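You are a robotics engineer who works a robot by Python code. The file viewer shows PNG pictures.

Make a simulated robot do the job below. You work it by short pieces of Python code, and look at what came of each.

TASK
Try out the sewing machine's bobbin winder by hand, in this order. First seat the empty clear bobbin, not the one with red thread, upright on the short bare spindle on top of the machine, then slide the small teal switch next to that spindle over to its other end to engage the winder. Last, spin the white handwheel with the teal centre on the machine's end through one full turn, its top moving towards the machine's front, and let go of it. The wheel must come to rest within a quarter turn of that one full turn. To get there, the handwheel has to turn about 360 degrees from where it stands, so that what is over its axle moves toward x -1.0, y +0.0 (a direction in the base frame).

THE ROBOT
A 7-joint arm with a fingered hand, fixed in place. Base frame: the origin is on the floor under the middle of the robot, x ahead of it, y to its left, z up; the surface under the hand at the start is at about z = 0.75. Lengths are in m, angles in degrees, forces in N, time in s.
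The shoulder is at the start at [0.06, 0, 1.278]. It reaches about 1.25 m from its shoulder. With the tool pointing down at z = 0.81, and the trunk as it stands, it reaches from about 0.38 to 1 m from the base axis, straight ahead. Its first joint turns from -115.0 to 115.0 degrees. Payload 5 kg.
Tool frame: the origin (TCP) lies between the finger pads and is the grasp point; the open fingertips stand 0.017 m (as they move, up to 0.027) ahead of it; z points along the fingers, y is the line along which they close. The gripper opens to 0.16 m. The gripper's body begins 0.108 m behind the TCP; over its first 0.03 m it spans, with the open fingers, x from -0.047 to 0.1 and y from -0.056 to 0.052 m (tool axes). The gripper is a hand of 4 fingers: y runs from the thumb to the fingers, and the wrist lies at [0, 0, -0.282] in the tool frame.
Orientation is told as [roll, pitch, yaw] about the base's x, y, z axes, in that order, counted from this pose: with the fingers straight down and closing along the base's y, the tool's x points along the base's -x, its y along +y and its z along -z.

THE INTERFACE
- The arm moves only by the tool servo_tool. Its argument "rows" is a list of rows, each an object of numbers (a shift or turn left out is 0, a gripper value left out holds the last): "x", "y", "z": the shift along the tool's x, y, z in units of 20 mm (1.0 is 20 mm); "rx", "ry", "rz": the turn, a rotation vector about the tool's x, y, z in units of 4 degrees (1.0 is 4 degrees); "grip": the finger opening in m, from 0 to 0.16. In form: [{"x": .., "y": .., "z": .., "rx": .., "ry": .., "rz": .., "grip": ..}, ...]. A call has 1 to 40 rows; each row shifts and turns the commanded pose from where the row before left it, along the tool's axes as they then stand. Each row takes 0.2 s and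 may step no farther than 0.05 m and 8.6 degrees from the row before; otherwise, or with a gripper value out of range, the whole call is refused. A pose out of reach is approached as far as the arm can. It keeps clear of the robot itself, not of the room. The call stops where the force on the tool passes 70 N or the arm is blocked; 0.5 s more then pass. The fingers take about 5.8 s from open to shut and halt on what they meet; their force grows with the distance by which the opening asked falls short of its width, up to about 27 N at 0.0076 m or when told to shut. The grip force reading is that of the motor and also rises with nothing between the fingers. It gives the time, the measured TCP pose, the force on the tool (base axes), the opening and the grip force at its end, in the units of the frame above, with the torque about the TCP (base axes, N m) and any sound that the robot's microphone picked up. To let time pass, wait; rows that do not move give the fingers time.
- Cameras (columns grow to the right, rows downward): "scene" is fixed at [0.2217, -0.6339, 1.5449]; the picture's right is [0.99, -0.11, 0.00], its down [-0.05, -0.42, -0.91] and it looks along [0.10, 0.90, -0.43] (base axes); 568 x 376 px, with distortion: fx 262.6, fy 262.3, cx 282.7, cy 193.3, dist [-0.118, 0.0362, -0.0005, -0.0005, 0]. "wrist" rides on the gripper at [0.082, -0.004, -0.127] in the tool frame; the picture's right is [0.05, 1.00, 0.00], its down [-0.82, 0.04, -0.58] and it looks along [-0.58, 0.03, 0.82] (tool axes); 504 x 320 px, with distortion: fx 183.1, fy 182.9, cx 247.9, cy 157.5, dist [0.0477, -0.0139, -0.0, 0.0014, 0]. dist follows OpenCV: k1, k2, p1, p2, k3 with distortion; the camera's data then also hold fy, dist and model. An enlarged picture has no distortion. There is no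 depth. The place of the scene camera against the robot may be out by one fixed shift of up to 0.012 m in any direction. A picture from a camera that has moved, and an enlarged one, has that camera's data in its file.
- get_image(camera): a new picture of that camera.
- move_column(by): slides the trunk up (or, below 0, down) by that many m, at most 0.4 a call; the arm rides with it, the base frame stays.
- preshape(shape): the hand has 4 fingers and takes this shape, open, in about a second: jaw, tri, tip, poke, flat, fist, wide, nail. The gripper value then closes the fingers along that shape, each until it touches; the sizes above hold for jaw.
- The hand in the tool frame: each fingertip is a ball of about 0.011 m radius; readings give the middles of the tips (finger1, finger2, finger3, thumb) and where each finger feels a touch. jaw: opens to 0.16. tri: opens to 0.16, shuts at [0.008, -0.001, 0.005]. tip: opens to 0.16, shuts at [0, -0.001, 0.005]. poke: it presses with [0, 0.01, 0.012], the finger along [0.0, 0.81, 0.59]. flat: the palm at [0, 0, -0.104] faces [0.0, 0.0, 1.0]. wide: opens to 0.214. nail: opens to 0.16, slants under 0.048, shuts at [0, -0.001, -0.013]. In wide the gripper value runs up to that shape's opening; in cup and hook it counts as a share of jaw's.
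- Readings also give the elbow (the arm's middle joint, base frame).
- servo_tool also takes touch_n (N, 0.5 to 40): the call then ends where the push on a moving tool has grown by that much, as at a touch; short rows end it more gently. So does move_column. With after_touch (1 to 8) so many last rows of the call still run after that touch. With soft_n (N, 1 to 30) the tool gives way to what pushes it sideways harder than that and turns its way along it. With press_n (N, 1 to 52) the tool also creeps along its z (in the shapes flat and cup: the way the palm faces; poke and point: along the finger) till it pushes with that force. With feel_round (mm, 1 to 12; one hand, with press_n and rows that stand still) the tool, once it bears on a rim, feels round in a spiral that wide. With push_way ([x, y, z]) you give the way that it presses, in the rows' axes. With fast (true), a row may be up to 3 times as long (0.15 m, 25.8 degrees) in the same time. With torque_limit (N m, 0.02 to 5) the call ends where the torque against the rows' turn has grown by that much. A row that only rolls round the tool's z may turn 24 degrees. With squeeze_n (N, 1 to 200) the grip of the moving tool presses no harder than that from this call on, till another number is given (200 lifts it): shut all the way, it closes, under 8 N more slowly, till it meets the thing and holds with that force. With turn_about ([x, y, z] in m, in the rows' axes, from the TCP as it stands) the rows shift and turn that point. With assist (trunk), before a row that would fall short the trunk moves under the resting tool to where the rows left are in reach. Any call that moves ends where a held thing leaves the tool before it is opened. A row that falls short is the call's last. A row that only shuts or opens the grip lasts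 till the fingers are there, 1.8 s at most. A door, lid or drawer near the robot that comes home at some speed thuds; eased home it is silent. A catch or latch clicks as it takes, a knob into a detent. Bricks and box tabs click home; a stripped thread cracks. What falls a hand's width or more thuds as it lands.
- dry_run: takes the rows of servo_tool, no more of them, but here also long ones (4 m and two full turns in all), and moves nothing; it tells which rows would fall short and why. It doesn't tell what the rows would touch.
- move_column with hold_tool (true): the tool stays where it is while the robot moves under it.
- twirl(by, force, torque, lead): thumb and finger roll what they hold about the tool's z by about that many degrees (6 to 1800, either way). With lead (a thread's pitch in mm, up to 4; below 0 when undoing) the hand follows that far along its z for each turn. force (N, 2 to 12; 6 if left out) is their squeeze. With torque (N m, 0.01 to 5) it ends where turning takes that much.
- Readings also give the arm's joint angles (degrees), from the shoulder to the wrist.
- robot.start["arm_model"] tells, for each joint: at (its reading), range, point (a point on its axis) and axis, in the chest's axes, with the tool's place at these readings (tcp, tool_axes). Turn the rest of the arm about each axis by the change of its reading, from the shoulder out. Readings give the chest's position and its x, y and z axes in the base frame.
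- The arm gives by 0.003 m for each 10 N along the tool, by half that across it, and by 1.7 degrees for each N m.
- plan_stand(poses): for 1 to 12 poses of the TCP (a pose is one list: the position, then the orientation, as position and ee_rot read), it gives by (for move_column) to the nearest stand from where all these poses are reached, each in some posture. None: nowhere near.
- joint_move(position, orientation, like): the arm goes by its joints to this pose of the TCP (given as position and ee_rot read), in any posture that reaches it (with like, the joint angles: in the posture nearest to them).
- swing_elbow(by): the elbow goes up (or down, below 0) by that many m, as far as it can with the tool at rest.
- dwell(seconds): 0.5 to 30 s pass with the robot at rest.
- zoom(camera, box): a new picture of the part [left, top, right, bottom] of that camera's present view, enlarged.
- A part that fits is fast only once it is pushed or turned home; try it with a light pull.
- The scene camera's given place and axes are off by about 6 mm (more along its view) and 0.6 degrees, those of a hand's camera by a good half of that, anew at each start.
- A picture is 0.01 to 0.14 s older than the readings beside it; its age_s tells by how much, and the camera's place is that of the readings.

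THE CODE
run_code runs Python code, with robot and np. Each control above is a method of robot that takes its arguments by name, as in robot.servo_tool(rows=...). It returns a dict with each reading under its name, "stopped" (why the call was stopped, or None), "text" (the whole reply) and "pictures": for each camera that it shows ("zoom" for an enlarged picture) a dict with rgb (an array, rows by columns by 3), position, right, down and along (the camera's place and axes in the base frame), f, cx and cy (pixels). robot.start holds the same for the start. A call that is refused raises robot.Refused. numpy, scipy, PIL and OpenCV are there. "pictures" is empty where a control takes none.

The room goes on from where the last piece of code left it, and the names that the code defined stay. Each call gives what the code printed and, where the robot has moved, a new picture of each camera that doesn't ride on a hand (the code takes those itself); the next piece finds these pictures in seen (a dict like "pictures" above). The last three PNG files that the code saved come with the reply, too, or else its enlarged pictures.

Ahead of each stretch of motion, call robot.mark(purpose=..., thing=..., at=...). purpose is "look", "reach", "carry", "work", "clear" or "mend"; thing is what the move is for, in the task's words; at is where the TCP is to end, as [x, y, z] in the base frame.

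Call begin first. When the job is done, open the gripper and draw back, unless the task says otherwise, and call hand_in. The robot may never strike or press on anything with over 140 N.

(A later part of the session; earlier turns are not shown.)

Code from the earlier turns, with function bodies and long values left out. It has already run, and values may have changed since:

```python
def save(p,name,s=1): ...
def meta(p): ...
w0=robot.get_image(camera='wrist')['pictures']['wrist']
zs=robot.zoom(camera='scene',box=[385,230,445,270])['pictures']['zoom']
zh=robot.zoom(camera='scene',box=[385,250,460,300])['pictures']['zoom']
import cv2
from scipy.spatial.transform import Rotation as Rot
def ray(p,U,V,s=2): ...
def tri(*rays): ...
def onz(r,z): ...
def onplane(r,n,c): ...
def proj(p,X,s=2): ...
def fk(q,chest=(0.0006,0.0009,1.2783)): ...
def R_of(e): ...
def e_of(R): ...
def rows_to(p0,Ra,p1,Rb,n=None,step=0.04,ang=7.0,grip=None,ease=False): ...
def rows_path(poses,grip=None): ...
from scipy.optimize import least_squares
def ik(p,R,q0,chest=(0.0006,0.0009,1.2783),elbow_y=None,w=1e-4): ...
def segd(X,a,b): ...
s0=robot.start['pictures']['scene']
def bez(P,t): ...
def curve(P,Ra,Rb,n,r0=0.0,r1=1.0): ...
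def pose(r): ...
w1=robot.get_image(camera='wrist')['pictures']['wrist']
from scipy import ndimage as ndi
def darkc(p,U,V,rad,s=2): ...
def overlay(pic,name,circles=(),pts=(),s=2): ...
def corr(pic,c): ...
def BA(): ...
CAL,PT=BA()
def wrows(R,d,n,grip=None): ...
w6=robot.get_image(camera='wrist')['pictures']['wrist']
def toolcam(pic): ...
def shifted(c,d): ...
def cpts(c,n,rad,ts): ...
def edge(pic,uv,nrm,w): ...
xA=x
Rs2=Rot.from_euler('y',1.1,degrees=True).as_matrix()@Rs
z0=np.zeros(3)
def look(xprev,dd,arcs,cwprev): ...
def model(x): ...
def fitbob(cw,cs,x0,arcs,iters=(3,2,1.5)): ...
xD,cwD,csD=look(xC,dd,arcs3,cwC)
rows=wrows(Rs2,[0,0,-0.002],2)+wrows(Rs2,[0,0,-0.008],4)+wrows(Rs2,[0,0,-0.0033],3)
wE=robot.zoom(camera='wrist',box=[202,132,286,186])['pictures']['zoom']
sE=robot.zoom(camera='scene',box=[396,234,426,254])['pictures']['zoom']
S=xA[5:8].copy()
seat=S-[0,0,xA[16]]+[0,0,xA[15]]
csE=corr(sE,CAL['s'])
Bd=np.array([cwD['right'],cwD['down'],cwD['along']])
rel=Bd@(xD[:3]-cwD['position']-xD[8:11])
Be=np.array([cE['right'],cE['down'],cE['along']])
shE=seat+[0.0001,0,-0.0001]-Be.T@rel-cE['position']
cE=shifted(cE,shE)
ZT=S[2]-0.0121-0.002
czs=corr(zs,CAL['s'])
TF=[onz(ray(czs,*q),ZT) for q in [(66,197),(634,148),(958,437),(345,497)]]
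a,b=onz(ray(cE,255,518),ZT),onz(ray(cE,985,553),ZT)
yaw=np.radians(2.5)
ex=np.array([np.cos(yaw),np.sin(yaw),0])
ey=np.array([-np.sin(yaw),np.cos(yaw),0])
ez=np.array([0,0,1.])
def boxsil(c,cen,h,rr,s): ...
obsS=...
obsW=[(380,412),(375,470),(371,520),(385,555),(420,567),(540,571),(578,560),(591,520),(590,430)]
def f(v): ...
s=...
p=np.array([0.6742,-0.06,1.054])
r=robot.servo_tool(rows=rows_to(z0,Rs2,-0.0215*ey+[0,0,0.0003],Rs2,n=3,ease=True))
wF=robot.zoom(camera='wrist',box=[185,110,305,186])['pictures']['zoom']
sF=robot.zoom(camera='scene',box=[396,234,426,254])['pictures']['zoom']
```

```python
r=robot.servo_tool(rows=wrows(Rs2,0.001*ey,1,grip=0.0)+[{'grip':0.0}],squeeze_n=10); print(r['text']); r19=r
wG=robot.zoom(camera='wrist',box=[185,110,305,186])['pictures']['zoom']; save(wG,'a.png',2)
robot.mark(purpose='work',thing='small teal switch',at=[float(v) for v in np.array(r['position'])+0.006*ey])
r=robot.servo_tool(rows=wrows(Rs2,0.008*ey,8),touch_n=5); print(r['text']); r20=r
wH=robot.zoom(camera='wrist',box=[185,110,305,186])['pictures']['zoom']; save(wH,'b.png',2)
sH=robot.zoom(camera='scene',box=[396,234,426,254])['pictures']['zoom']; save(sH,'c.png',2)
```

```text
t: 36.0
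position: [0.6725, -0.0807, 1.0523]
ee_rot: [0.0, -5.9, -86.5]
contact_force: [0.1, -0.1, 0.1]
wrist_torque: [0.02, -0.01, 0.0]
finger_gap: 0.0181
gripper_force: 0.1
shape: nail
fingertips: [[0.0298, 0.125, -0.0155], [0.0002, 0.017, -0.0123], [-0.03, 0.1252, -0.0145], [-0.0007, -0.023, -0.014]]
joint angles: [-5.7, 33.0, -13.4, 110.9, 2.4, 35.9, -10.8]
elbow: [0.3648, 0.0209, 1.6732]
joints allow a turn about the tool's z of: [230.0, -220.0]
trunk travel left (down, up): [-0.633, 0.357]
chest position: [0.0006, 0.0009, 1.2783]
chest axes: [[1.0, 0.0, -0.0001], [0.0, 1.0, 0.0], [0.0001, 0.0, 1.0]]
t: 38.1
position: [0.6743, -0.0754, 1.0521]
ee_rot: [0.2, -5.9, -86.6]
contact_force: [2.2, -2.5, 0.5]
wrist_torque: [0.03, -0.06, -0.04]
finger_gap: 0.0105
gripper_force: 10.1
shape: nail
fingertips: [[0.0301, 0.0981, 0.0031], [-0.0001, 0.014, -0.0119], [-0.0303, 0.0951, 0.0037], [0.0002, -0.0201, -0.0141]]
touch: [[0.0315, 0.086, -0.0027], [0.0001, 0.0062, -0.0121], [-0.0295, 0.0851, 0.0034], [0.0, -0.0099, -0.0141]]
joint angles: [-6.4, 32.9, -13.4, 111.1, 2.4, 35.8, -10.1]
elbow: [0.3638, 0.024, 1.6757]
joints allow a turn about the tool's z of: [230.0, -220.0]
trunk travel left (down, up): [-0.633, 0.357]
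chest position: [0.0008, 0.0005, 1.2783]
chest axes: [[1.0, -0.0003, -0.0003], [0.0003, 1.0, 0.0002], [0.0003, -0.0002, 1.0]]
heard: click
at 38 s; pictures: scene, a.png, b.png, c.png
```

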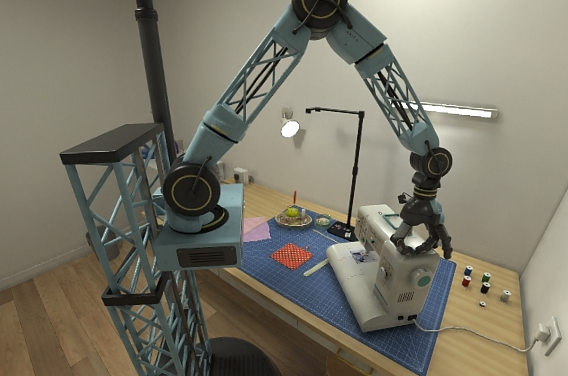

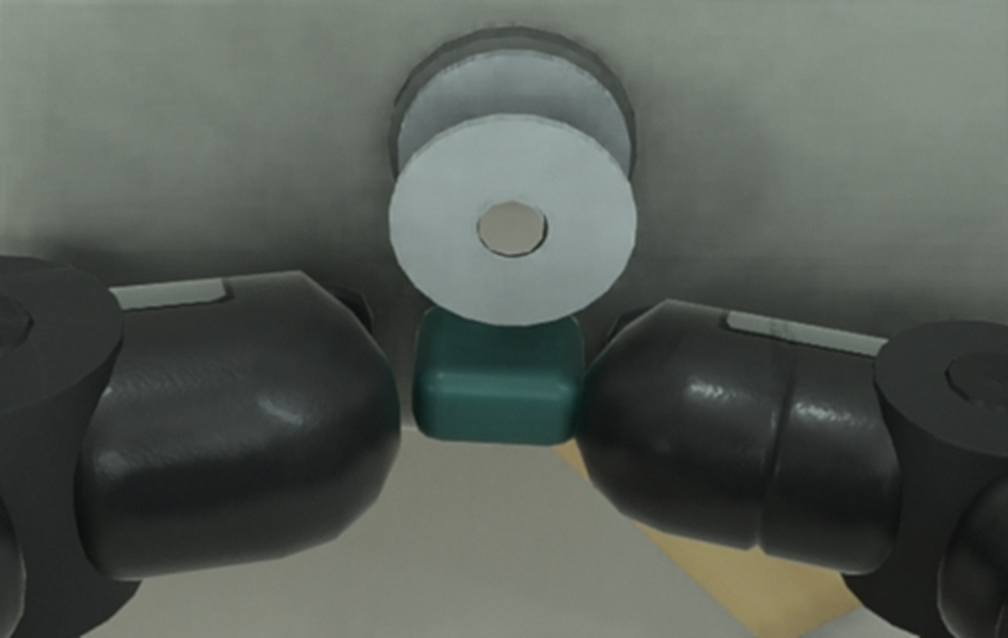

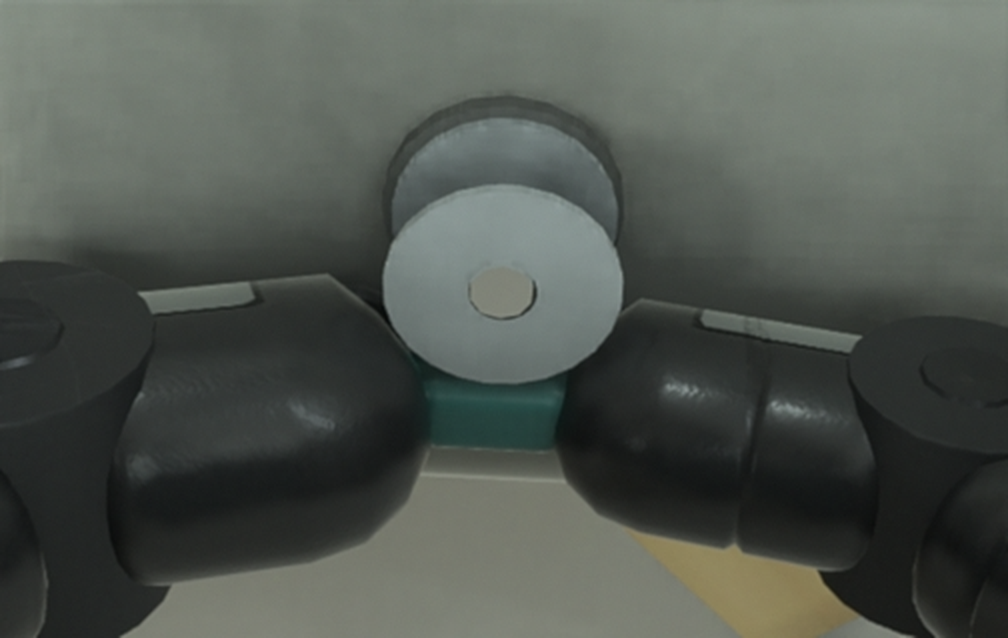

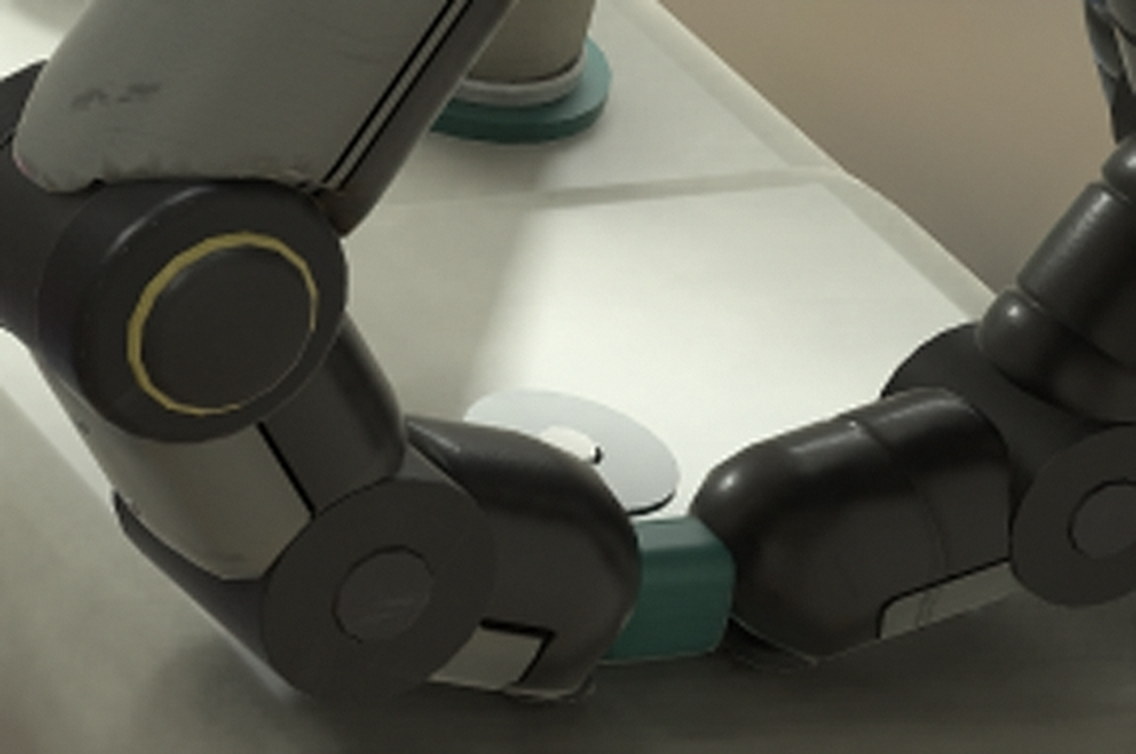

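```python
cH=corr(sH,CAL['s'])
print('switch travel',onz(ray(cH,686,516),1.0666)-onz(ray(cH,727,553),1.0666), onz(ray(cH,712,654),1.053)-onz(ray(cH,752,692),1.053))
zh2=robot.zoom(camera='scene',box=[400,261,444,291])['pictures']['zoom']; save(zh2,'a.png',2)
ch=corr(zh,CAL['s'])
rgb=zh['rgb'].astype(int); m=(rgb[...,1]-rgb[...,0]>12); m[:170]=0; m[:,340:]=0; m[:,:230]=0; m[280:]=0
cnt=max(cv2.findContours(m.astype(np.uint8),cv2.RETR_EXTERNAL,cv2.CHAIN_APPROX_NONE)[0],key=len)[:,0]
for d in (0.062,0.066,0.070,0.074):
    P=np.array([onplane(ray(ch,u,v,1),ey,S@ey-d) for u,v in cnt]); u=(P-S)@ex; w=P[:,2]
    s=least_squares(lambda c:np.hypot(u-c[0],w-c[1])-c[2],[0.01,1,0.02]); print(d,s.x,s.fun.std())
print('mark',(PT['mark']-S)@ex,(PT['mark']-S)@ey,PT['mark'][2]); print('top face',[((t-S)@ex,(t-S)@ey) for t in TF])
```

```text
switch travel [-0.0007  0.0061  0.    ] [-0.0006  0.0061  0.    ]
0.062 [0.0283 0.9788 0.0209] 0.000274679023475992
0.066 [0.0242 0.9833 0.0207] 0.00027245636084191426
0.07 [0.0202 0.9878 0.0205] 0.000270233698207842
0.074 [0.0161 0.9924 0.0204] 0.000268011035573761
mark 0.01968439446543037 -0.06486821806360717 1.022853856361358
top face [(np.float64(-0.04215317185424523), np.float64(0.05653996572938431)), (np.float64(0.07031217620478734), np.float64(0.055199667565688)), (np.float64(0.07173761964653741), np.float64(-0.02926164808590289)), (np.float64(-0.03970661556899687), np.float64(-0.02819394416049879))]
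at 38 s; pictures: a.png
```

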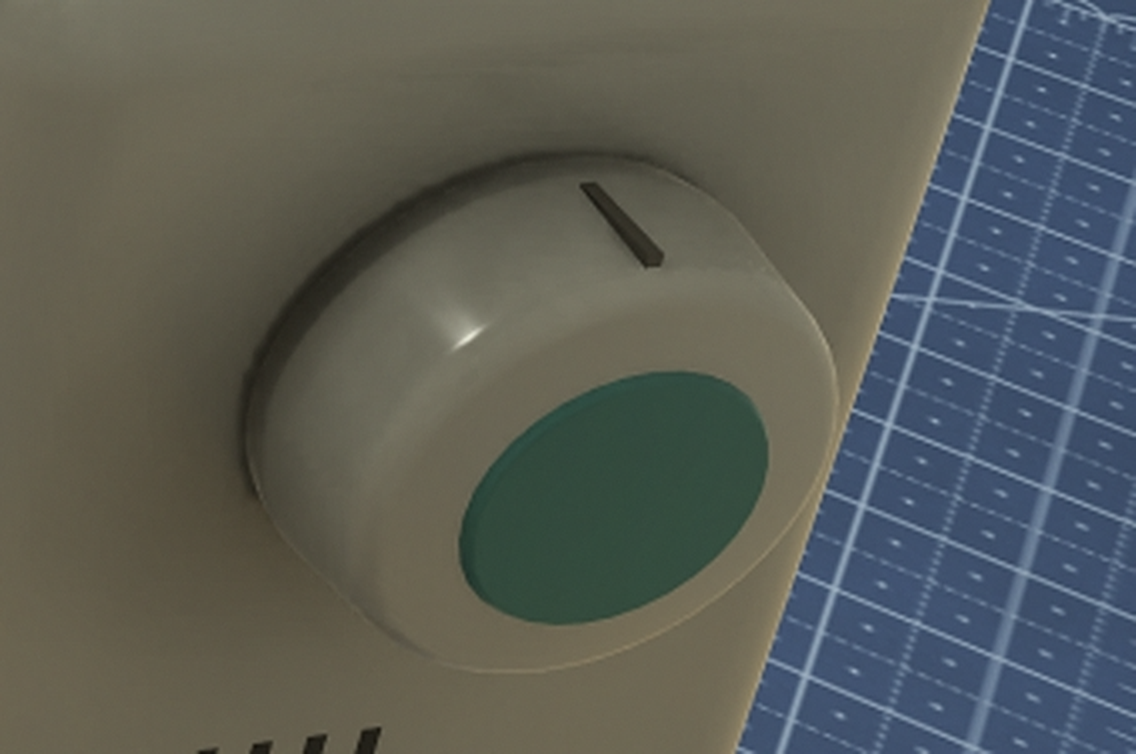

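```python
ch2=corr(zh2,CAL['s'])
def WC(d,u=0.020,z=0.988): 
    X=S+u*ex-d*ey; X[2]=z; return X
overlay(ch2,'a.png',[(WC(0.0705),ey,0.020),(WC(0.064),ey,0.034),(WC(0.046),ey,0.035),(WC(0.041),ey,0.035)])
so=robot.zoom(camera='scene',box=[490,300,568,370])['pictures']['zoom']; save(so,'b.png',2)
cs0=corr(s0,CAL['s'])
# room corner: two vertical planes
def hline(c,U,V,s):
    o,d=ray(c,U,V,s); d=d*[1,1,0]; return o*[1,1,0],d/np.linalg.norm(d)
print('corner',tri(hline(corr(w0,CAL['w']),461,480,2),hline(corr(w1,CAL['w']),519,510,2),hline(cs0,545,236,1)))
for q in [(152,172),(468,398)]: print(onz(ray(corr(w0,CAL['w']),*q),0.75))
print('outlet top far corner',tri(ray(corr(w6,CAL['w']),130,502),ray(cs0,554,317,1)))
def Rwheel(phi): # phi=0: tool x up, tool y = +ex
    return np.array([ez,ex,ey]).T@Rot.from_euler('z',phi,degrees=True).as_matrix()
print(np.linalg.det(Rwheel(0)))
qc=np.array(r20['joint angles'])
for eyv in (-0.15,-0.2,-0.25,-0.3,-0.35,-0.4):
    q,e=ik(WC(0.065),Rwheel(0),[25,60,-10,70,-60,100,-10],elbow_y=eyv); q2,e2=ik(WC(0.065),Rwheel(0),[25,60,-10,70,60,100,-10],elbow_y=eyv)
    if e2<e: q,e=q2,e2
    _,_,pts,ax=fk(q); print(eyv,q.round(0),round(e,4),pts[3],pts[5],ax[5])
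```

```text
corner (array([1.4171, 0.075 , 0.    ]), [0.0006, 0.0007, 0.0002])
[ 0.8213 -0.4728  0.75  ]
[1.3664 0.0781 0.75  ]
outlet top far corner (array([ 1.0937, -0.2339,  0.8475]), [0.0354, 0.0354])
1.0
-0.15 [ 23.  76. -14.  75.  69. 115. -69.] 0.0008 [ 0.5115 -0.2029  1.3565] [ 0.7078 -0.4039  0.9886] [0.9306 0.0406 0.3639]
-0.2 [ 23.  76. -14.  74.  69. 115. -69.] 0.0001 [ 0.5111 -0.2041  1.3559] [ 0.708  -0.4044  0.9881] [0.9299 0.0406 0.3656]
-0.25 [ 30.  75.  -3.  74.  61. 108. -65.] 0.0 [ 0.4858 -0.25    1.3635] [ 0.708  -0.4044  0.988 ] [0.907  0.0396 0.4194]
-0.3 [ 38.  76.  10.  74.  52. 101. -60.] 0.0 [ 0.4528 -0.3     1.3598] [ 0.708  -0.4044  0.988 ] [0.8687 0.038  0.4939]
-0.35 [ 47.  78.  24.  74.  41.  94. -54.] 0.0 [ 0.4128 -0.35    1.3403] [ 0.708  -0.4044  0.988 ] [0.8068 0.0353 0.5898]
-0.4 [ 56.  85.  42.  74.  26.  88. -44.] 0.0 [ 0.3607 -0.4     1.2939] [ 0.708  -0.4044  0.988 ] [0.6913 0.0302 0.7219]
at 38 s; pictures: a.png, b.png
```

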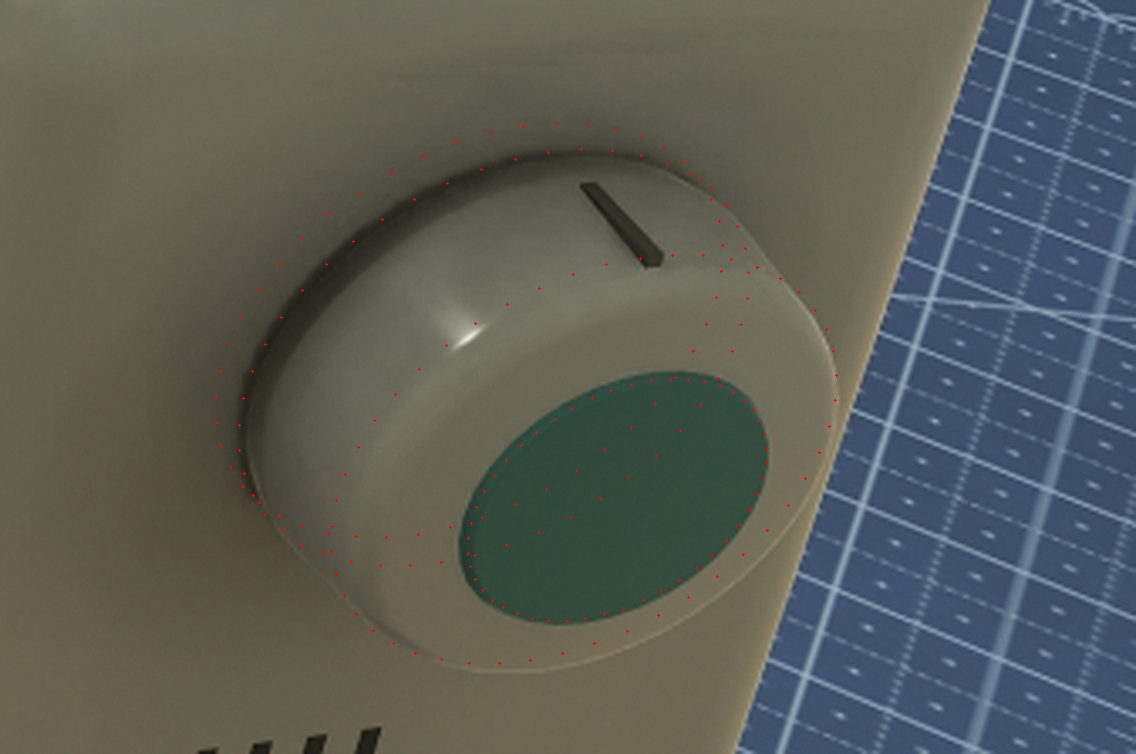

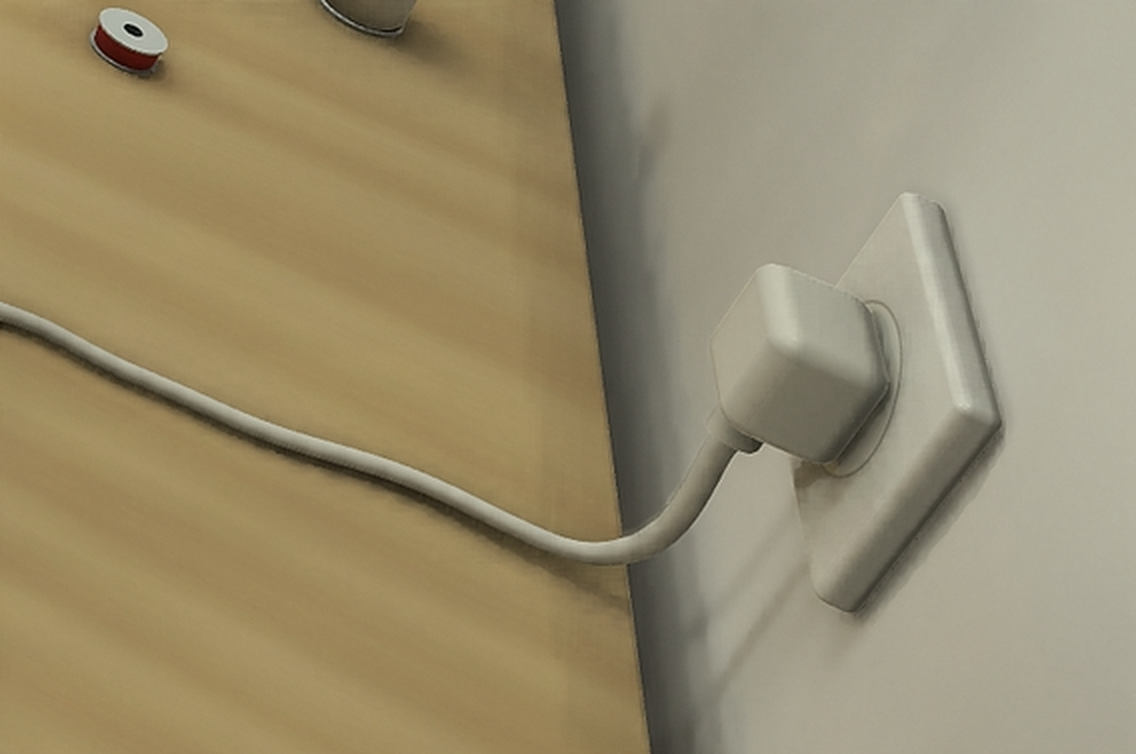

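```python
pnow=np.array([0.6738,-0.0735,1.0528])
plift=pnow+[0,-0.012,0.055]
def arc(phi,n=33):
    Rend0=Rwheel(0); rv=Rot.from_matrix(Rend0@Rs2.T).as_rotvec()
    P=[plift,[0.668,-0.13,1.17],[0.685,-0.225,1.07],WC(0.135),WC(0.105)]
    u=np.linspace(0,1,n+1); v=np.minimum(1,np.minimum(np.arange(1,n+1),np.arange(n,0,-1))/3.0); s=np.r_[0,np.cumsum(v)]/v.sum()
    return [(bez(P,k),Rot.from_rotvec(rv*k).as_matrix()@Rs2@Rot.from_euler('z',phi*k,degrees=True).as_matrix()) for k in s]
def hand(g):
    y=g/2+0.011
    L=[((x,y,0.012),0.015) for x in(-.03,0,.03)]+[((0,-y,0.012),0.016)]
    L+=[((x,max(0.075,y+0.005),-0.045),0.02) for x in(-.03,.03)]+[((0,-max(0.08,y+0.01),-0.045),0.024),((0.085,0,-0.127),0.025),((0,0,-0.135),0.07)]
    return L
def clear(p,R,g):
    out=[]
    for c,rad in hand(g):
        X=p+R@np.array(c); l=np.array([(X-S)@ex,(X-S)@ey,X[2]])
        def box(lo,hi): return np.linalg.norm(np.maximum(0,np.maximum(np.array(lo)-l,l-np.array(hi))))
        wh=np.hypot(max(0,np.hypot(l[0]-0.02,l[2]-0.988)-0.035),max(0,-0.071-l[1]))
        out.append([box([-0.08,-0.042,0.75],[0.085,0.35,1.053])-rad,box([-0.012,-0.026,1],[0.012,0.012,1.068])-rad,box([0.028,0.068,1],[0.06,0.1,1.106])-rad,wh-rad])
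    W=p-0.282*R[:,2]
    return np.r_[np.min(out,0),(1.347-W[0]+W[1])*0.707]
path=arc(232)
for i,(pp,RR) in enumerate(path):
    if i%2==1: print(i,pp,clear(pp,RR,max(0.095,0.16-i*0.005)).round(3))
up=rows_path([(pnow,Rs2),(plift,Rs2)])
for phi in (220,226,232,236):
    path=arc(phi); rows=rows_path(path)
    print(phi,max(np.linalg.norm([q['rx'],q['ry'],q['rz']])*4 for q in rows))
    print(robot.dry_run(rows=up+rows+[{'z':2.0}]+[{'rz':-75},{'rz':-7.5},{'rz':-2.5},{'rz':-2.5},{'rz':-2.5}])['text'])
```

```text
1 [ 0.6736 -0.0874  1.1104] [0.029 0.067 0.061 0.078 0.433]
3 [ 0.6728 -0.0981  1.12  ] [0.039 0.065 0.087 0.082 0.407]
5 [ 0.6729 -0.1121  1.1252] [0.048 0.061 0.113 0.081 0.374]
7 [ 0.6737 -0.1266  1.1246] [0.055 0.054 0.102 0.079 0.341]
9 [ 0.6752 -0.1408  1.1191] [0.058 0.047 0.097 0.077 0.308]
11 [ 0.6772 -0.1539  1.1097] [0.056 0.042 0.098 0.073 0.277]
13 [ 0.6796 -0.1655  1.0975] [0.049 0.039 0.106 0.072 0.247]
15 [ 0.6822 -0.175   1.0832] [0.043 0.04  0.116 0.069 0.22 ]
17 [ 0.685  -0.1822  1.0678] [0.039 0.047 0.13  0.057 0.196]
19 [ 0.6877 -0.1868  1.052 ] [0.039 0.061 0.144 0.046 0.175]
21 [ 0.6903 -0.1889  1.0367] [0.046 0.077 0.156 0.039 0.158]
23 [ 0.6926 -0.1884  1.0224] [0.054 0.08  0.164 0.036 0.145]
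25 [ 0.6946 -0.1855  1.0098] [0.048 0.07  0.169 0.034 0.137]
27 [ 0.6961 -0.1807  0.9996] [0.042 0.061 0.163 0.031 0.132]
29 [ 0.6972 -0.1742  0.9924] [0.039 0.055 0.155 0.023 0.131]
31 [ 0.6975 -0.1668  0.9885] [0.037 0.053 0.149 0.018 0.134]
33 [ 0.6974 -0.163   0.988 ] [0.035 0.052 0.147 0.016 0.136]
220 7.759046563174141
every row is in reach
fingertips at the last pose, as now bent (base frame): [[0.601, -0.124, 1.028], [0.685, -0.135, 0.997], [0.642, -0.121, 1.072], [0.711, -0.136, 0.976]]
226 7.936885605306998
every row is in reach
fingertips at the last pose, as now bent (base frame): [[0.605, -0.124, 1.038], [0.686, -0.135, 0.999], [0.651, -0.12, 1.078], [0.71, -0.136, 0.974]]
232 8.115442462567616
every row is in reach
fingertips at the last pose, as now bent (base frame): [[0.611, -0.123, 1.047], [0.687, -0.135, 0.999], [0.66, -0.12, 1.081], [0.708, -0.136, 0.972]]
236 8.234856102889708
every row is in reach
fingertips at the last pose, as now bent (base frame): [[0.616, -0.123, 1.053], [0.688, -0.135, 1.0], [0.667, -0.12, 1.084], [0.707, -0.136, 0.972]]
at 38 s; pictures: scene
```

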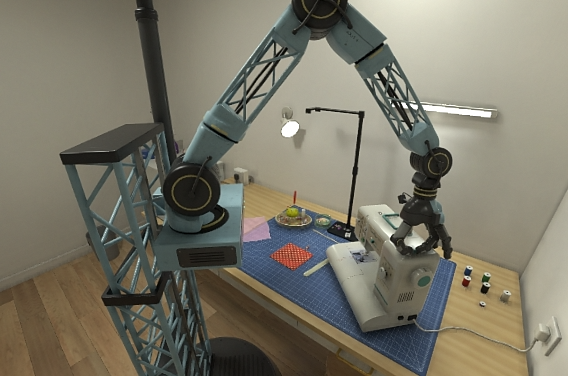

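```python
robot.mark(purpose='clear',thing='small teal switch',at=[float(v) for v in plift])
rows=[{'grip':0.03}]+rows_path(curve([pnow,pnow+[0,-0.002,0.03],plift],Rs2,Rs2,4))
r=robot.servo_tool(rows=rows); print(r['text'])
robot.mark(purpose='reach',thing='white handwheel',at=[float(v) for v in WC(0.065)])
r=robot.preshape(shape='jaw'); print(r['text']); r21=r
wI=robot.zoom(camera='wrist',box=[185,70,305,146])['pictures']['zoom']; save(wI,'a.png',2)
sI=robot.zoom(camera='scene',box=[396,234,426,254])['pictures']['zoom']; save(sI,'b.png',2)
```

```text
t: 41.5
position: [0.6737, -0.0853, 1.108]
ee_rot: [0.0, -5.9, -86.6]
contact_force: [0.6, -0.1, -0.5]
wrist_torque: [0.0, 0.04, 0.03]
finger_gap: 0.0302
gripper_force: 0.0
shape: nail
fingertips: [[0.0303, 0.1251, -0.0151], [-0.0003, 0.0263, -0.0128], [-0.03, 0.1252, -0.0149], [-0.0006, -0.028, -0.0144]]
joint angles: [-6.0, 28.4, -14.1, 109.8, 1.3, 41.4, -10.7]
elbow: [0.3344, 0.015, 1.6969]
joints allow a turn about the tool's z of: [230.0, -210.0]
trunk travel left (down, up): [-0.633, 0.357]
chest position: [0.0006, 0.0008, 1.2783]
chest axes: [[1.0, 0.0, 0.0], [0.0, 1.0, 0.0], [0.0, 0.0, 1.0]]
t: 42.4
position: [0.6737, -0.0852, 1.1076]
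ee_rot: [-0.1, -5.9, -86.6]
contact_force: [-0.2, 0.2, -0.4]
wrist_torque: [0.02, 0.0, 0.0]
finger_gap: 0.1596
gripper_force: 0.0
shape: jaw
fingertips: [[0.0306, 0.0922, 0.0061], [0.0005, 0.0854, 0.0082], [-0.0303, 0.0917, 0.006], [-0.0002, -0.089, 0.0061]]
joint angles: [-6.0, 28.5, -14.1, 109.7, 1.3, 41.5, -10.7]
elbow: [0.3347, 0.0171, 1.6969]
trunk travel left (down, up): [-0.633, 0.357]
chest position: [0.0006, 0.0009, 1.2783]
chest axes: [[1.0, 0.0, -0.0001], [0.0, 1.0, -0.0001], [0.0001, 0.0001, 1.0]]
at 42 s; pictures: scene, a.png, b.png
```

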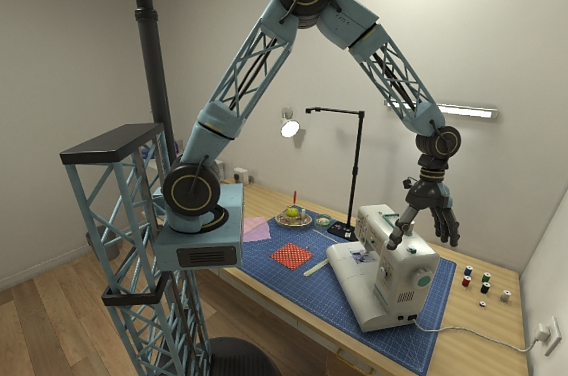

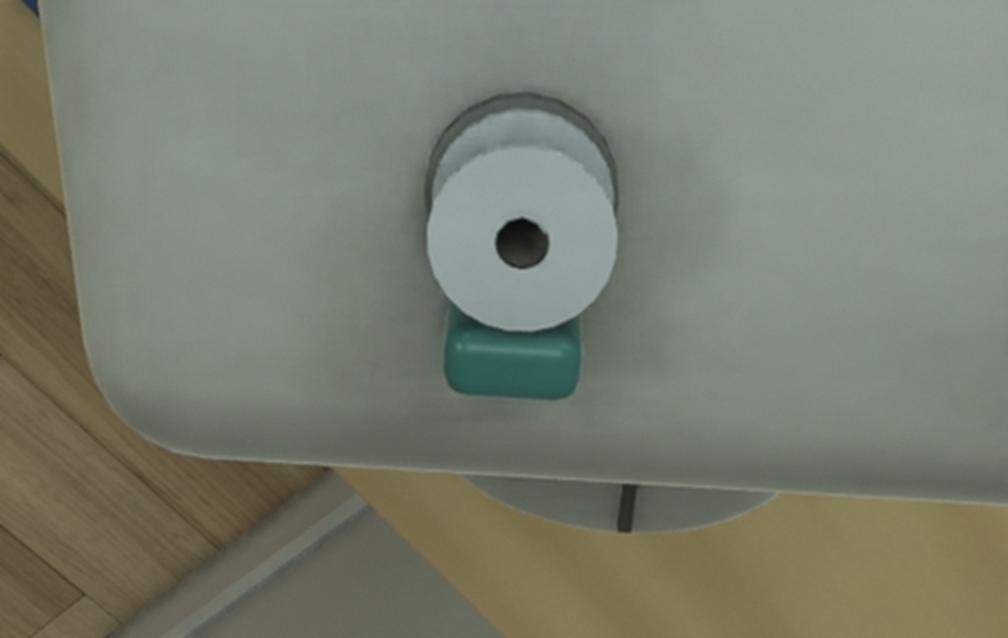

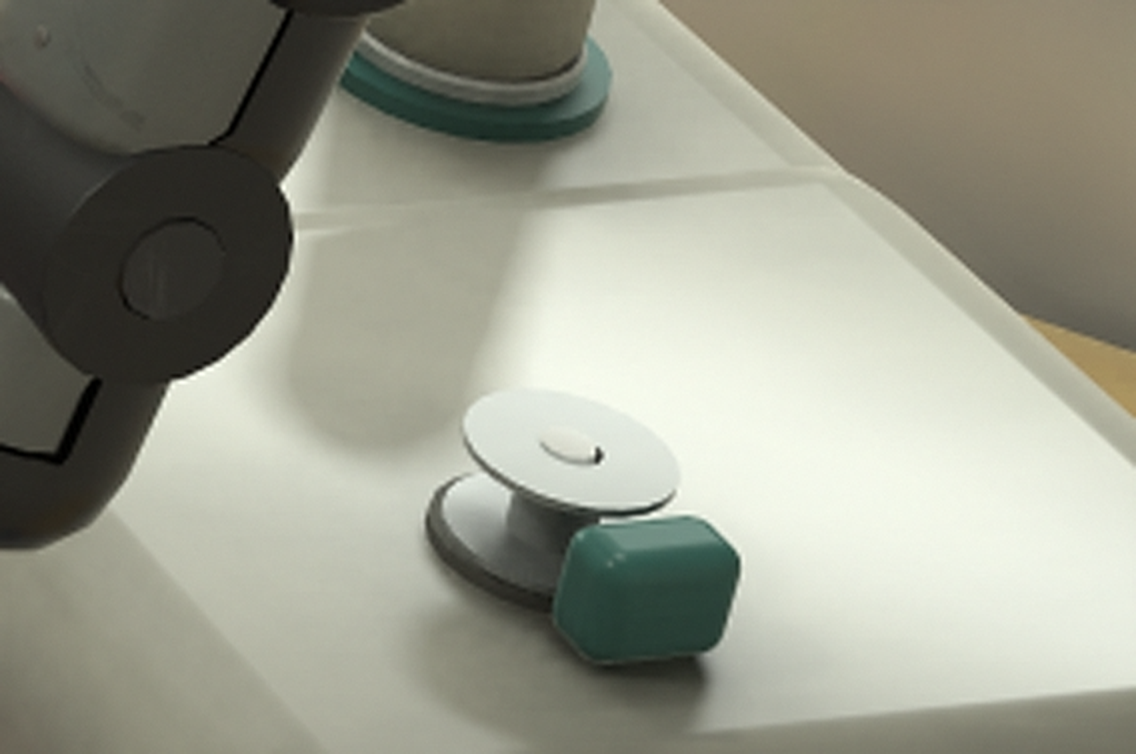

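```python
cI=corr(wI,CAL['w']); cI=shifted(cI,[0.0039,-0.0014,0.001]); o,d=ray(cI,522,242); cI=shifted(cI,(S-o)-d*((S-o)@d))
Mk,e=tri(ray(cI,624,531),ray(ch2,654,259)); print((Mk-S)@ex,(Mk-S)@ey,Mk[2],e)
PHI=234
path=arc(PHI); rows=rows_path(path,0.092)
r=robot.servo_tool(rows=rows); print(r['text']); r22=r
wJ=robot.get_image(camera='wrist')['pictures']['wrist']
wJz=robot.zoom(camera='wrist',box=[150,60,350,187])['pictures']['zoom']
circ=[(WC(0.0705),ey,0.020),(WC(0.064),ey,0.034),(WC(0.047),ey,0.034)]
overlay(corr(wJ,CAL['w']),'a.png',circ); overlay(corr(wJz,CAL['w']),'b.png',circ)
sJ=robot.zoom(camera='scene',box=[390,245,500,330])['pictures']['zoom']
p,R=pose(r)
overlay(corr(sJ,CAL['s']),'c.png',circ+[(p+R@np.array(t),None,0.01) for t in r['fingertips']])
```

```text
0.019766507511279563 -0.06479619287220788 1.02224902985851 [0.0002, 0.0002]
t: 49.5
position: [0.6988, -0.1629, 0.9869]
ee_rot: [89.7, -35.8, 2.7]
contact_force: [-0.4, 0.9, 0.9]
wrist_torque: [-0.02, -0.01, 0.01]
finger_gap: 0.0929
gripper_force: 0.0
shape: jaw
fingertips: [[0.0297, 0.0564, 0.006], [0.0001, 0.0557, 0.0054], [-0.0298, 0.057, 0.0067], [-0.0003, -0.059, 0.0042]]
joint angles: [31.2, 77.1, -5.3, 69.3, 61.7, 112.1, 170.4]
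elbow: [0.4847, -0.2614, 1.3518]
joints allow a turn about the tool's z of: [0.0, -360.0]
trunk travel left (down, up): [-0.633, 0.357]
chest position: [0.0007, 0.0007, 1.2783]
chest axes: [[1.0, 0.0, -0.0001], [0.0, 1.0, 0.0001], [0.0001, -0.0001, 1.0]]
at 49 s; pictures: scene, a.png, b.png, c.png
```

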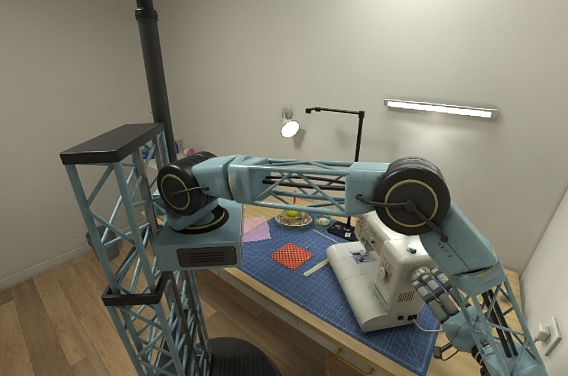

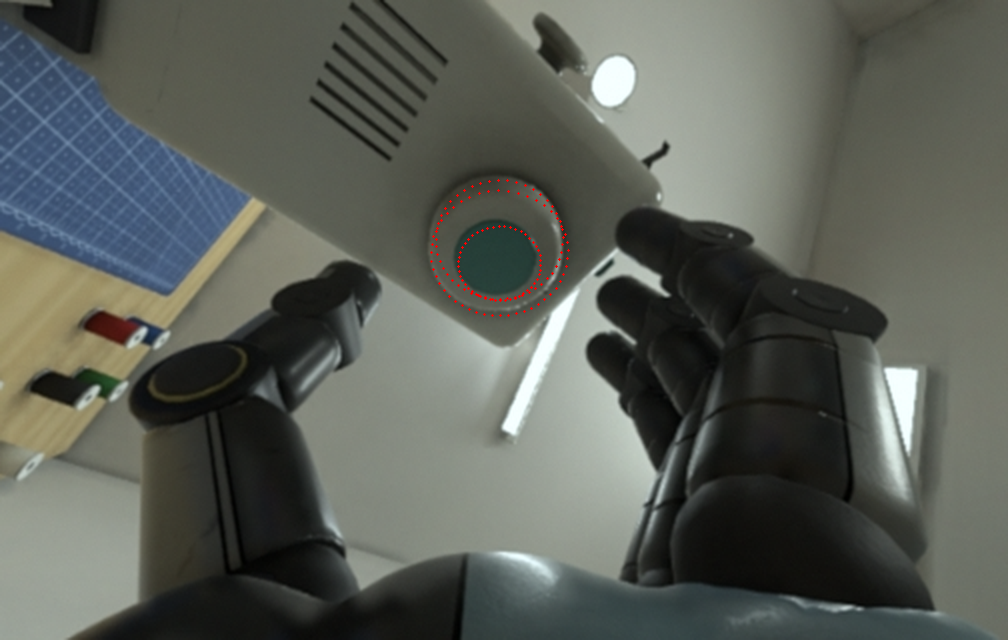

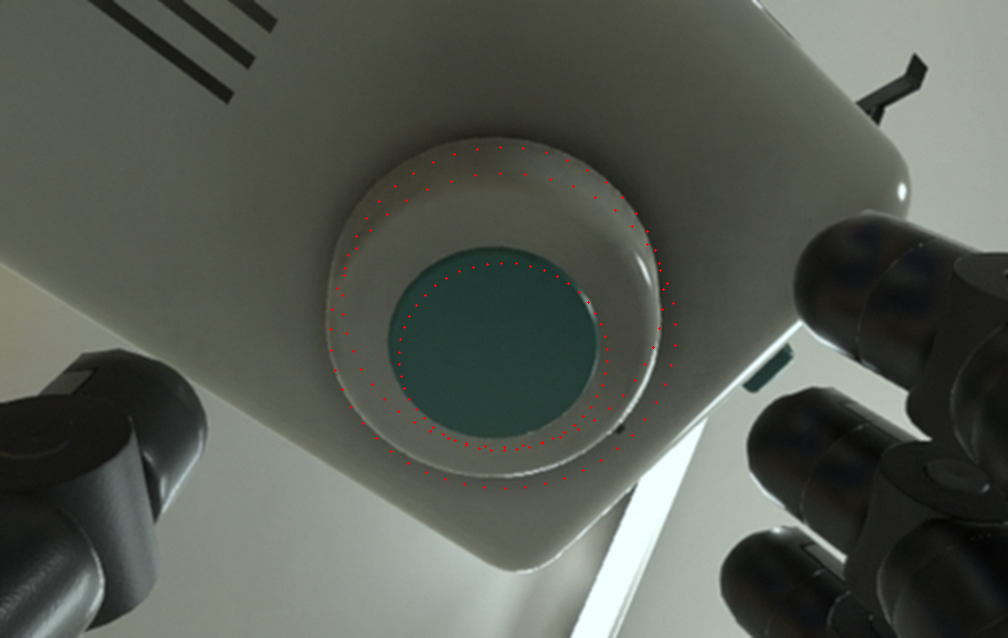

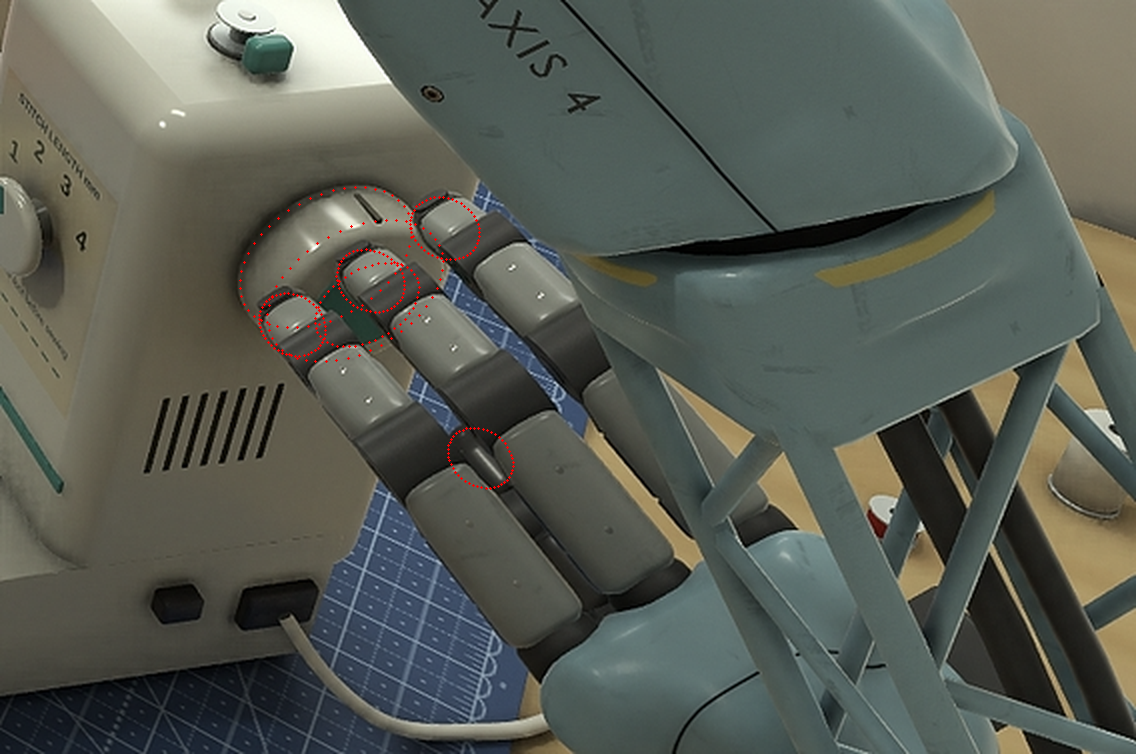

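```python
TC=CAL['w'].copy(); tc=toolcam(wJz); Bt_=np.array([tc['right'],tc['down'],tc['along']])
camt=np.array([0.0005,-0.002,-0.0125])-Bt_.T@rel; print(camt,tc['position'])
def tcam(pic):
    q=toolcam(pic); q['position']=camt; return q
def tealpts(pic):
    rgb=ndi.gaussian_filter(pic['rgb'].astype(float),(0.7,0.7,0)); sc=(rgb[...,1]-rgb[...,0])
    m=sc>17
    return max(cv2.findContours(m.astype(np.uint8),cv2.RETR_EXTERNAL,cv2.CHAIN_APPROX_NONE)[0],key=len)[:,0]
cnt=tealpts(wJz); tc=tcam(wJz)
for zz in (0.031,0.033,0.035,0.037):
    P=np.array([onz(ray(tc,u,v,1),zz) for u,v in cnt])
    s=least_squares(lambda c:np.hypot(P[:,0]-c[0],P[:,1]-c[1])-c[2],[0,0,0.02]); print(zz,s.x,s.fun.std())
pc,Rw=path[-1]
print('reading - command in tool',Rw.T@(np.array(r22['position'])-pc), 'cam',Rw.T@(wJz['position']-pc))
print('mark in tool, predicted',Rw.T@(Mk-pc),proj(tc,Rw.T@(Mk-pc)))
overlay(tc,'a.png',[(Rw.T@(c-pc),[0,0,1],rad) for c,n,rad in circ]+[([x,0.0562,0.006],None,0.01) for x in(-.03,0,.03)]+[([0,-0.0586,0.004],None,0.012)])
```

```text
[ 0.0822 -0.0027 -0.1268] [ 0.0827 -0.0042 -0.1263]
0.031 [0.0037 0.001  0.0192] 0.00018305077398707853
0.033 [0.0027 0.001  0.0195] 0.0001853710459858399
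0.035 [0.0017 0.0011 0.0197] 0.0001876913179846061
0.037 [0.0007 0.0011 0.02  ] 0.0001900115899833661
reading - command in tool [-0.0004 -0.0017 -0.    ] cam [ 0.0814 -0.0049 -0.1267]
mark in tool, predicted [-0.0199  0.0278  0.0402] [614.6808 436.3418]
at 49 s; pictures: a.png
```

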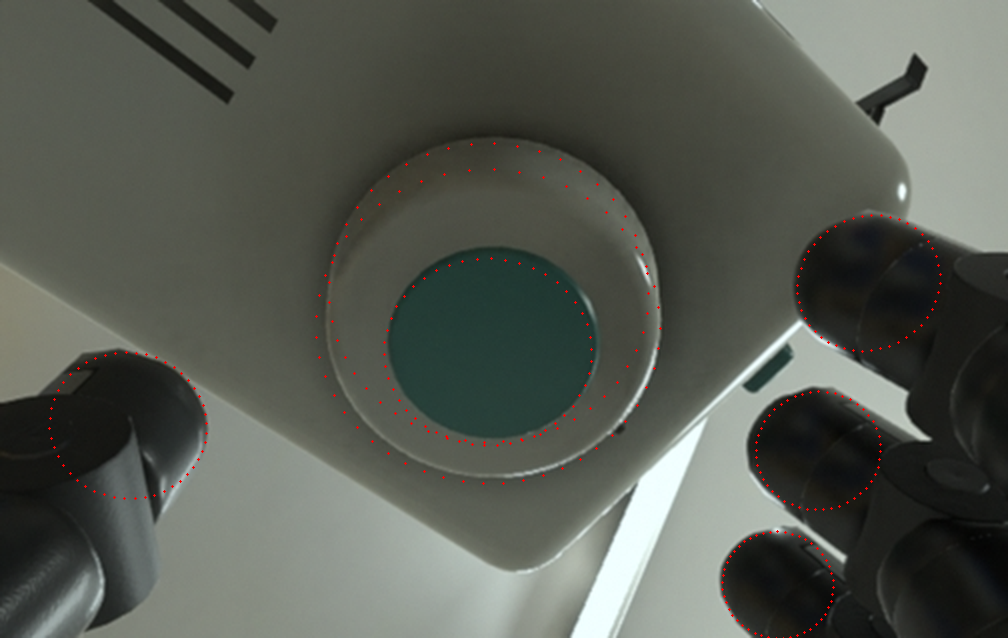

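```python
I3=np.eye(3)
rows=rows_path(curve([z0,[0.0007,0.0005,0.02],[0.0007,0.0005,0.042]],I3,I3,5),0.079)
r=robot.servo_tool(rows=rows); print(r['text']); r23=r
wK=robot.zoom(camera='wrist',box=[150,90,350,217])['pictures']['zoom']
cnt=tealpts(wK); tc=tcam(wK)
for zz in (-0.008,-0.006,-0.004,-0.002):
    P=np.array([onz(ray(tc,u,v,1),zz) for u,v in cnt])
    s=least_squares(lambda c:np.hypot(P[:,0]-c[0],P[:,1]-c[1])-c[2],[0,0,0.02]); print(zz,s.x,s.fun.std())
overlay(tc,'a.png',[([0,0,-0.005],[0,0,1],0.02),([0,0,0.0015],[0,0,1],0.034),([0,0,0.0185],[0,0,1],0.034)])
sK=robot.zoom(camera='scene',box=[395,250,470,300])['pictures']['zoom']; save(sK,'b.png',2)
```

```text
t: 50.9
position: [0.6939, -0.1213, 0.9881]
ee_rot: [89.8, -35.8, 2.7]
contact_force: [0.0, 1.4, -0.5]
wrist_torque: [-0.04, -0.03, 0.02]
finger_gap: 0.0792
gripper_force: 0.1
shape: jaw
fingertips: [[0.03, 0.0502, 0.0063], [0.0001, 0.0499, 0.0053], [-0.0301, 0.0498, 0.0074], [-0.0003, -0.0522, 0.0041]]
joint angles: [29.2, 75.0, -4.4, 75.0, 62.3, 108.8, 168.1]
elbow: [0.4876, -0.242, 1.3652]
joints allow a turn about the tool's z of: [0.0, -360.0]
trunk travel left (down, up): [-0.633, 0.357]
chest position: [0.0006, 0.0007, 1.2783]
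chest axes: [[1.0, -0.0001, -0.0001], [0.0001, 1.0, 0.0001], [0.0001, -0.0001, 1.0]]
-0.008 [ 0.0021 -0.0004  0.0192] 0.00019825412800619348
-0.006 [ 0.0007 -0.0004  0.0195] 0.00020159219217602954
-0.004 [-0.0006 -0.0004  0.0198] 0.00020493025634586446
-0.002 [-0.002  -0.0003  0.0201] 0.00020826832051570816
at 51 s; pictures: scene, a.png, b.png
```

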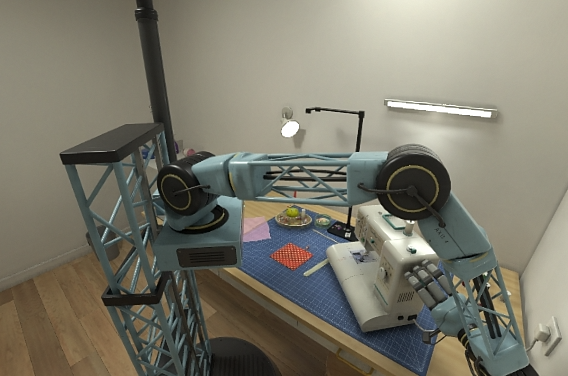

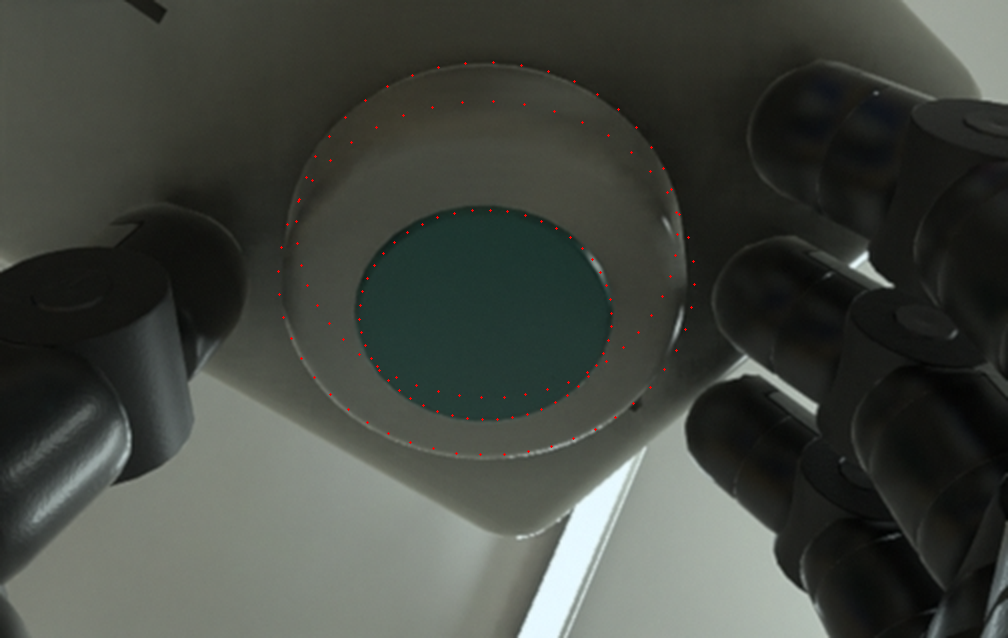

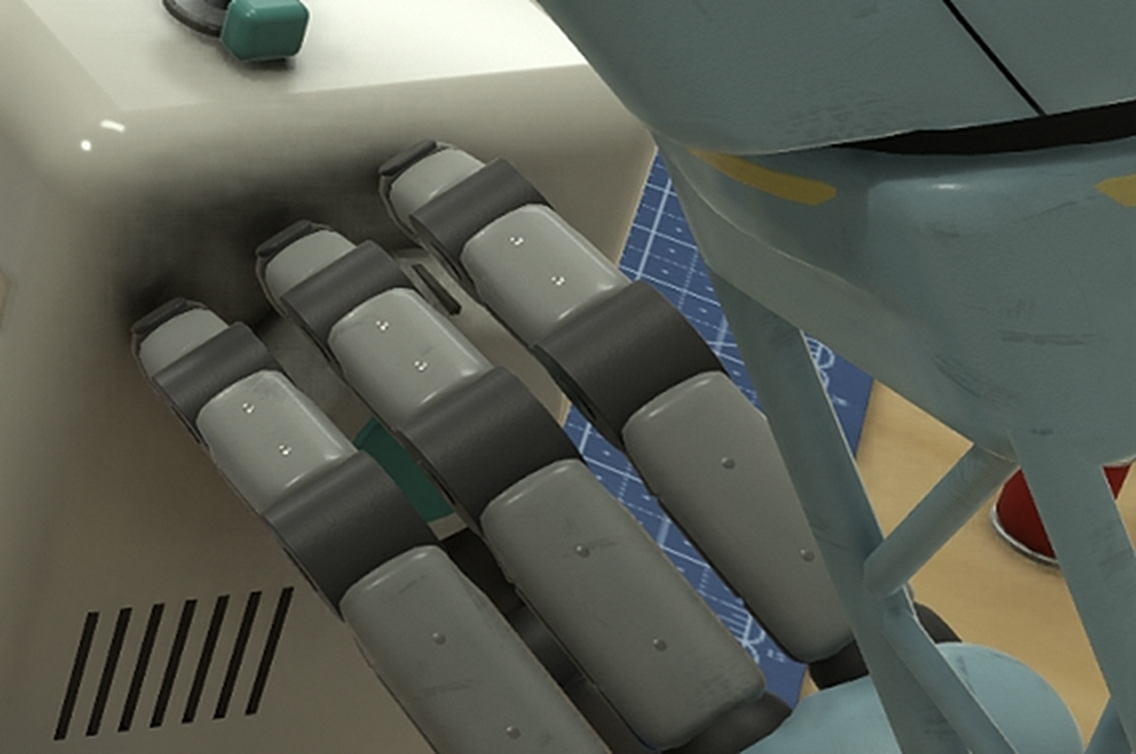

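```python
r=robot.servo_tool(rows=[{'grip':0.0}],squeeze_n=10); print(r['text']); r24=r
wL=robot.zoom(camera='wrist',box=[150,90,350,217])['pictures']['zoom']; save(wL,'a.png',2)
sL=robot.zoom(camera='scene',box=[395,250,470,300])['pictures']['zoom']; save(sL,'b.png',2)
steps=[4,9]+[14]*22+[12,10,8,6,3]; print(sum(steps))
print(robot.dry_run(rows=[{'rz':-a/4} for a in steps])['text'])
```

```text
t: 53.3
position: [0.6938, -0.1211, 0.9878]
ee_rot: [89.8, -36.0, 2.6]
contact_force: [-0.9, 0.3, 0.6]
mean force: [-0.38, 0.04, 0.41]
wrist_torque: [-0.01, 0.0, -0.01]
finger_gap: 0.0528
gripper_force: 10.2
shape: jaw
fingertips: [[0.0295, 0.0275, 0.0062], [-0.0005, 0.0418, 0.0066], [-0.0298, 0.0283, 0.006], [0.0004, -0.0429, 0.0038]]
touch: [[0.0244, 0.022, 0.008], [0.0001, 0.0339, 0.0083], [-0.0239, 0.0222, 0.0085], [-0.0003, -0.0327, 0.0063]]
joint angles: [29.2, 75.1, -4.4, 74.9, 62.2, 108.8, 168.1]
elbow: [0.4876, -0.242, 1.3652]
joints allow a turn about the tool's z of: [0.0, -360.0]
trunk travel left (down, up): [-0.633, 0.357]
chest position: [0.0006, 0.0007, 1.2783]
chest axes: [[1.0, 0.0001, 0.0], [-0.0001, 1.0, 0.0001], [0.0, -0.0001, 1.0]]
360
every row is in reach
fingertips at the last pose, as now bent (base frame): [[0.654, -0.116, 0.993], [0.67, -0.116, 1.022], [0.702, -0.114, 1.028], [0.719, -0.116, 0.954]]
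at 53 s; pictures: scene, a.png, b.png
```

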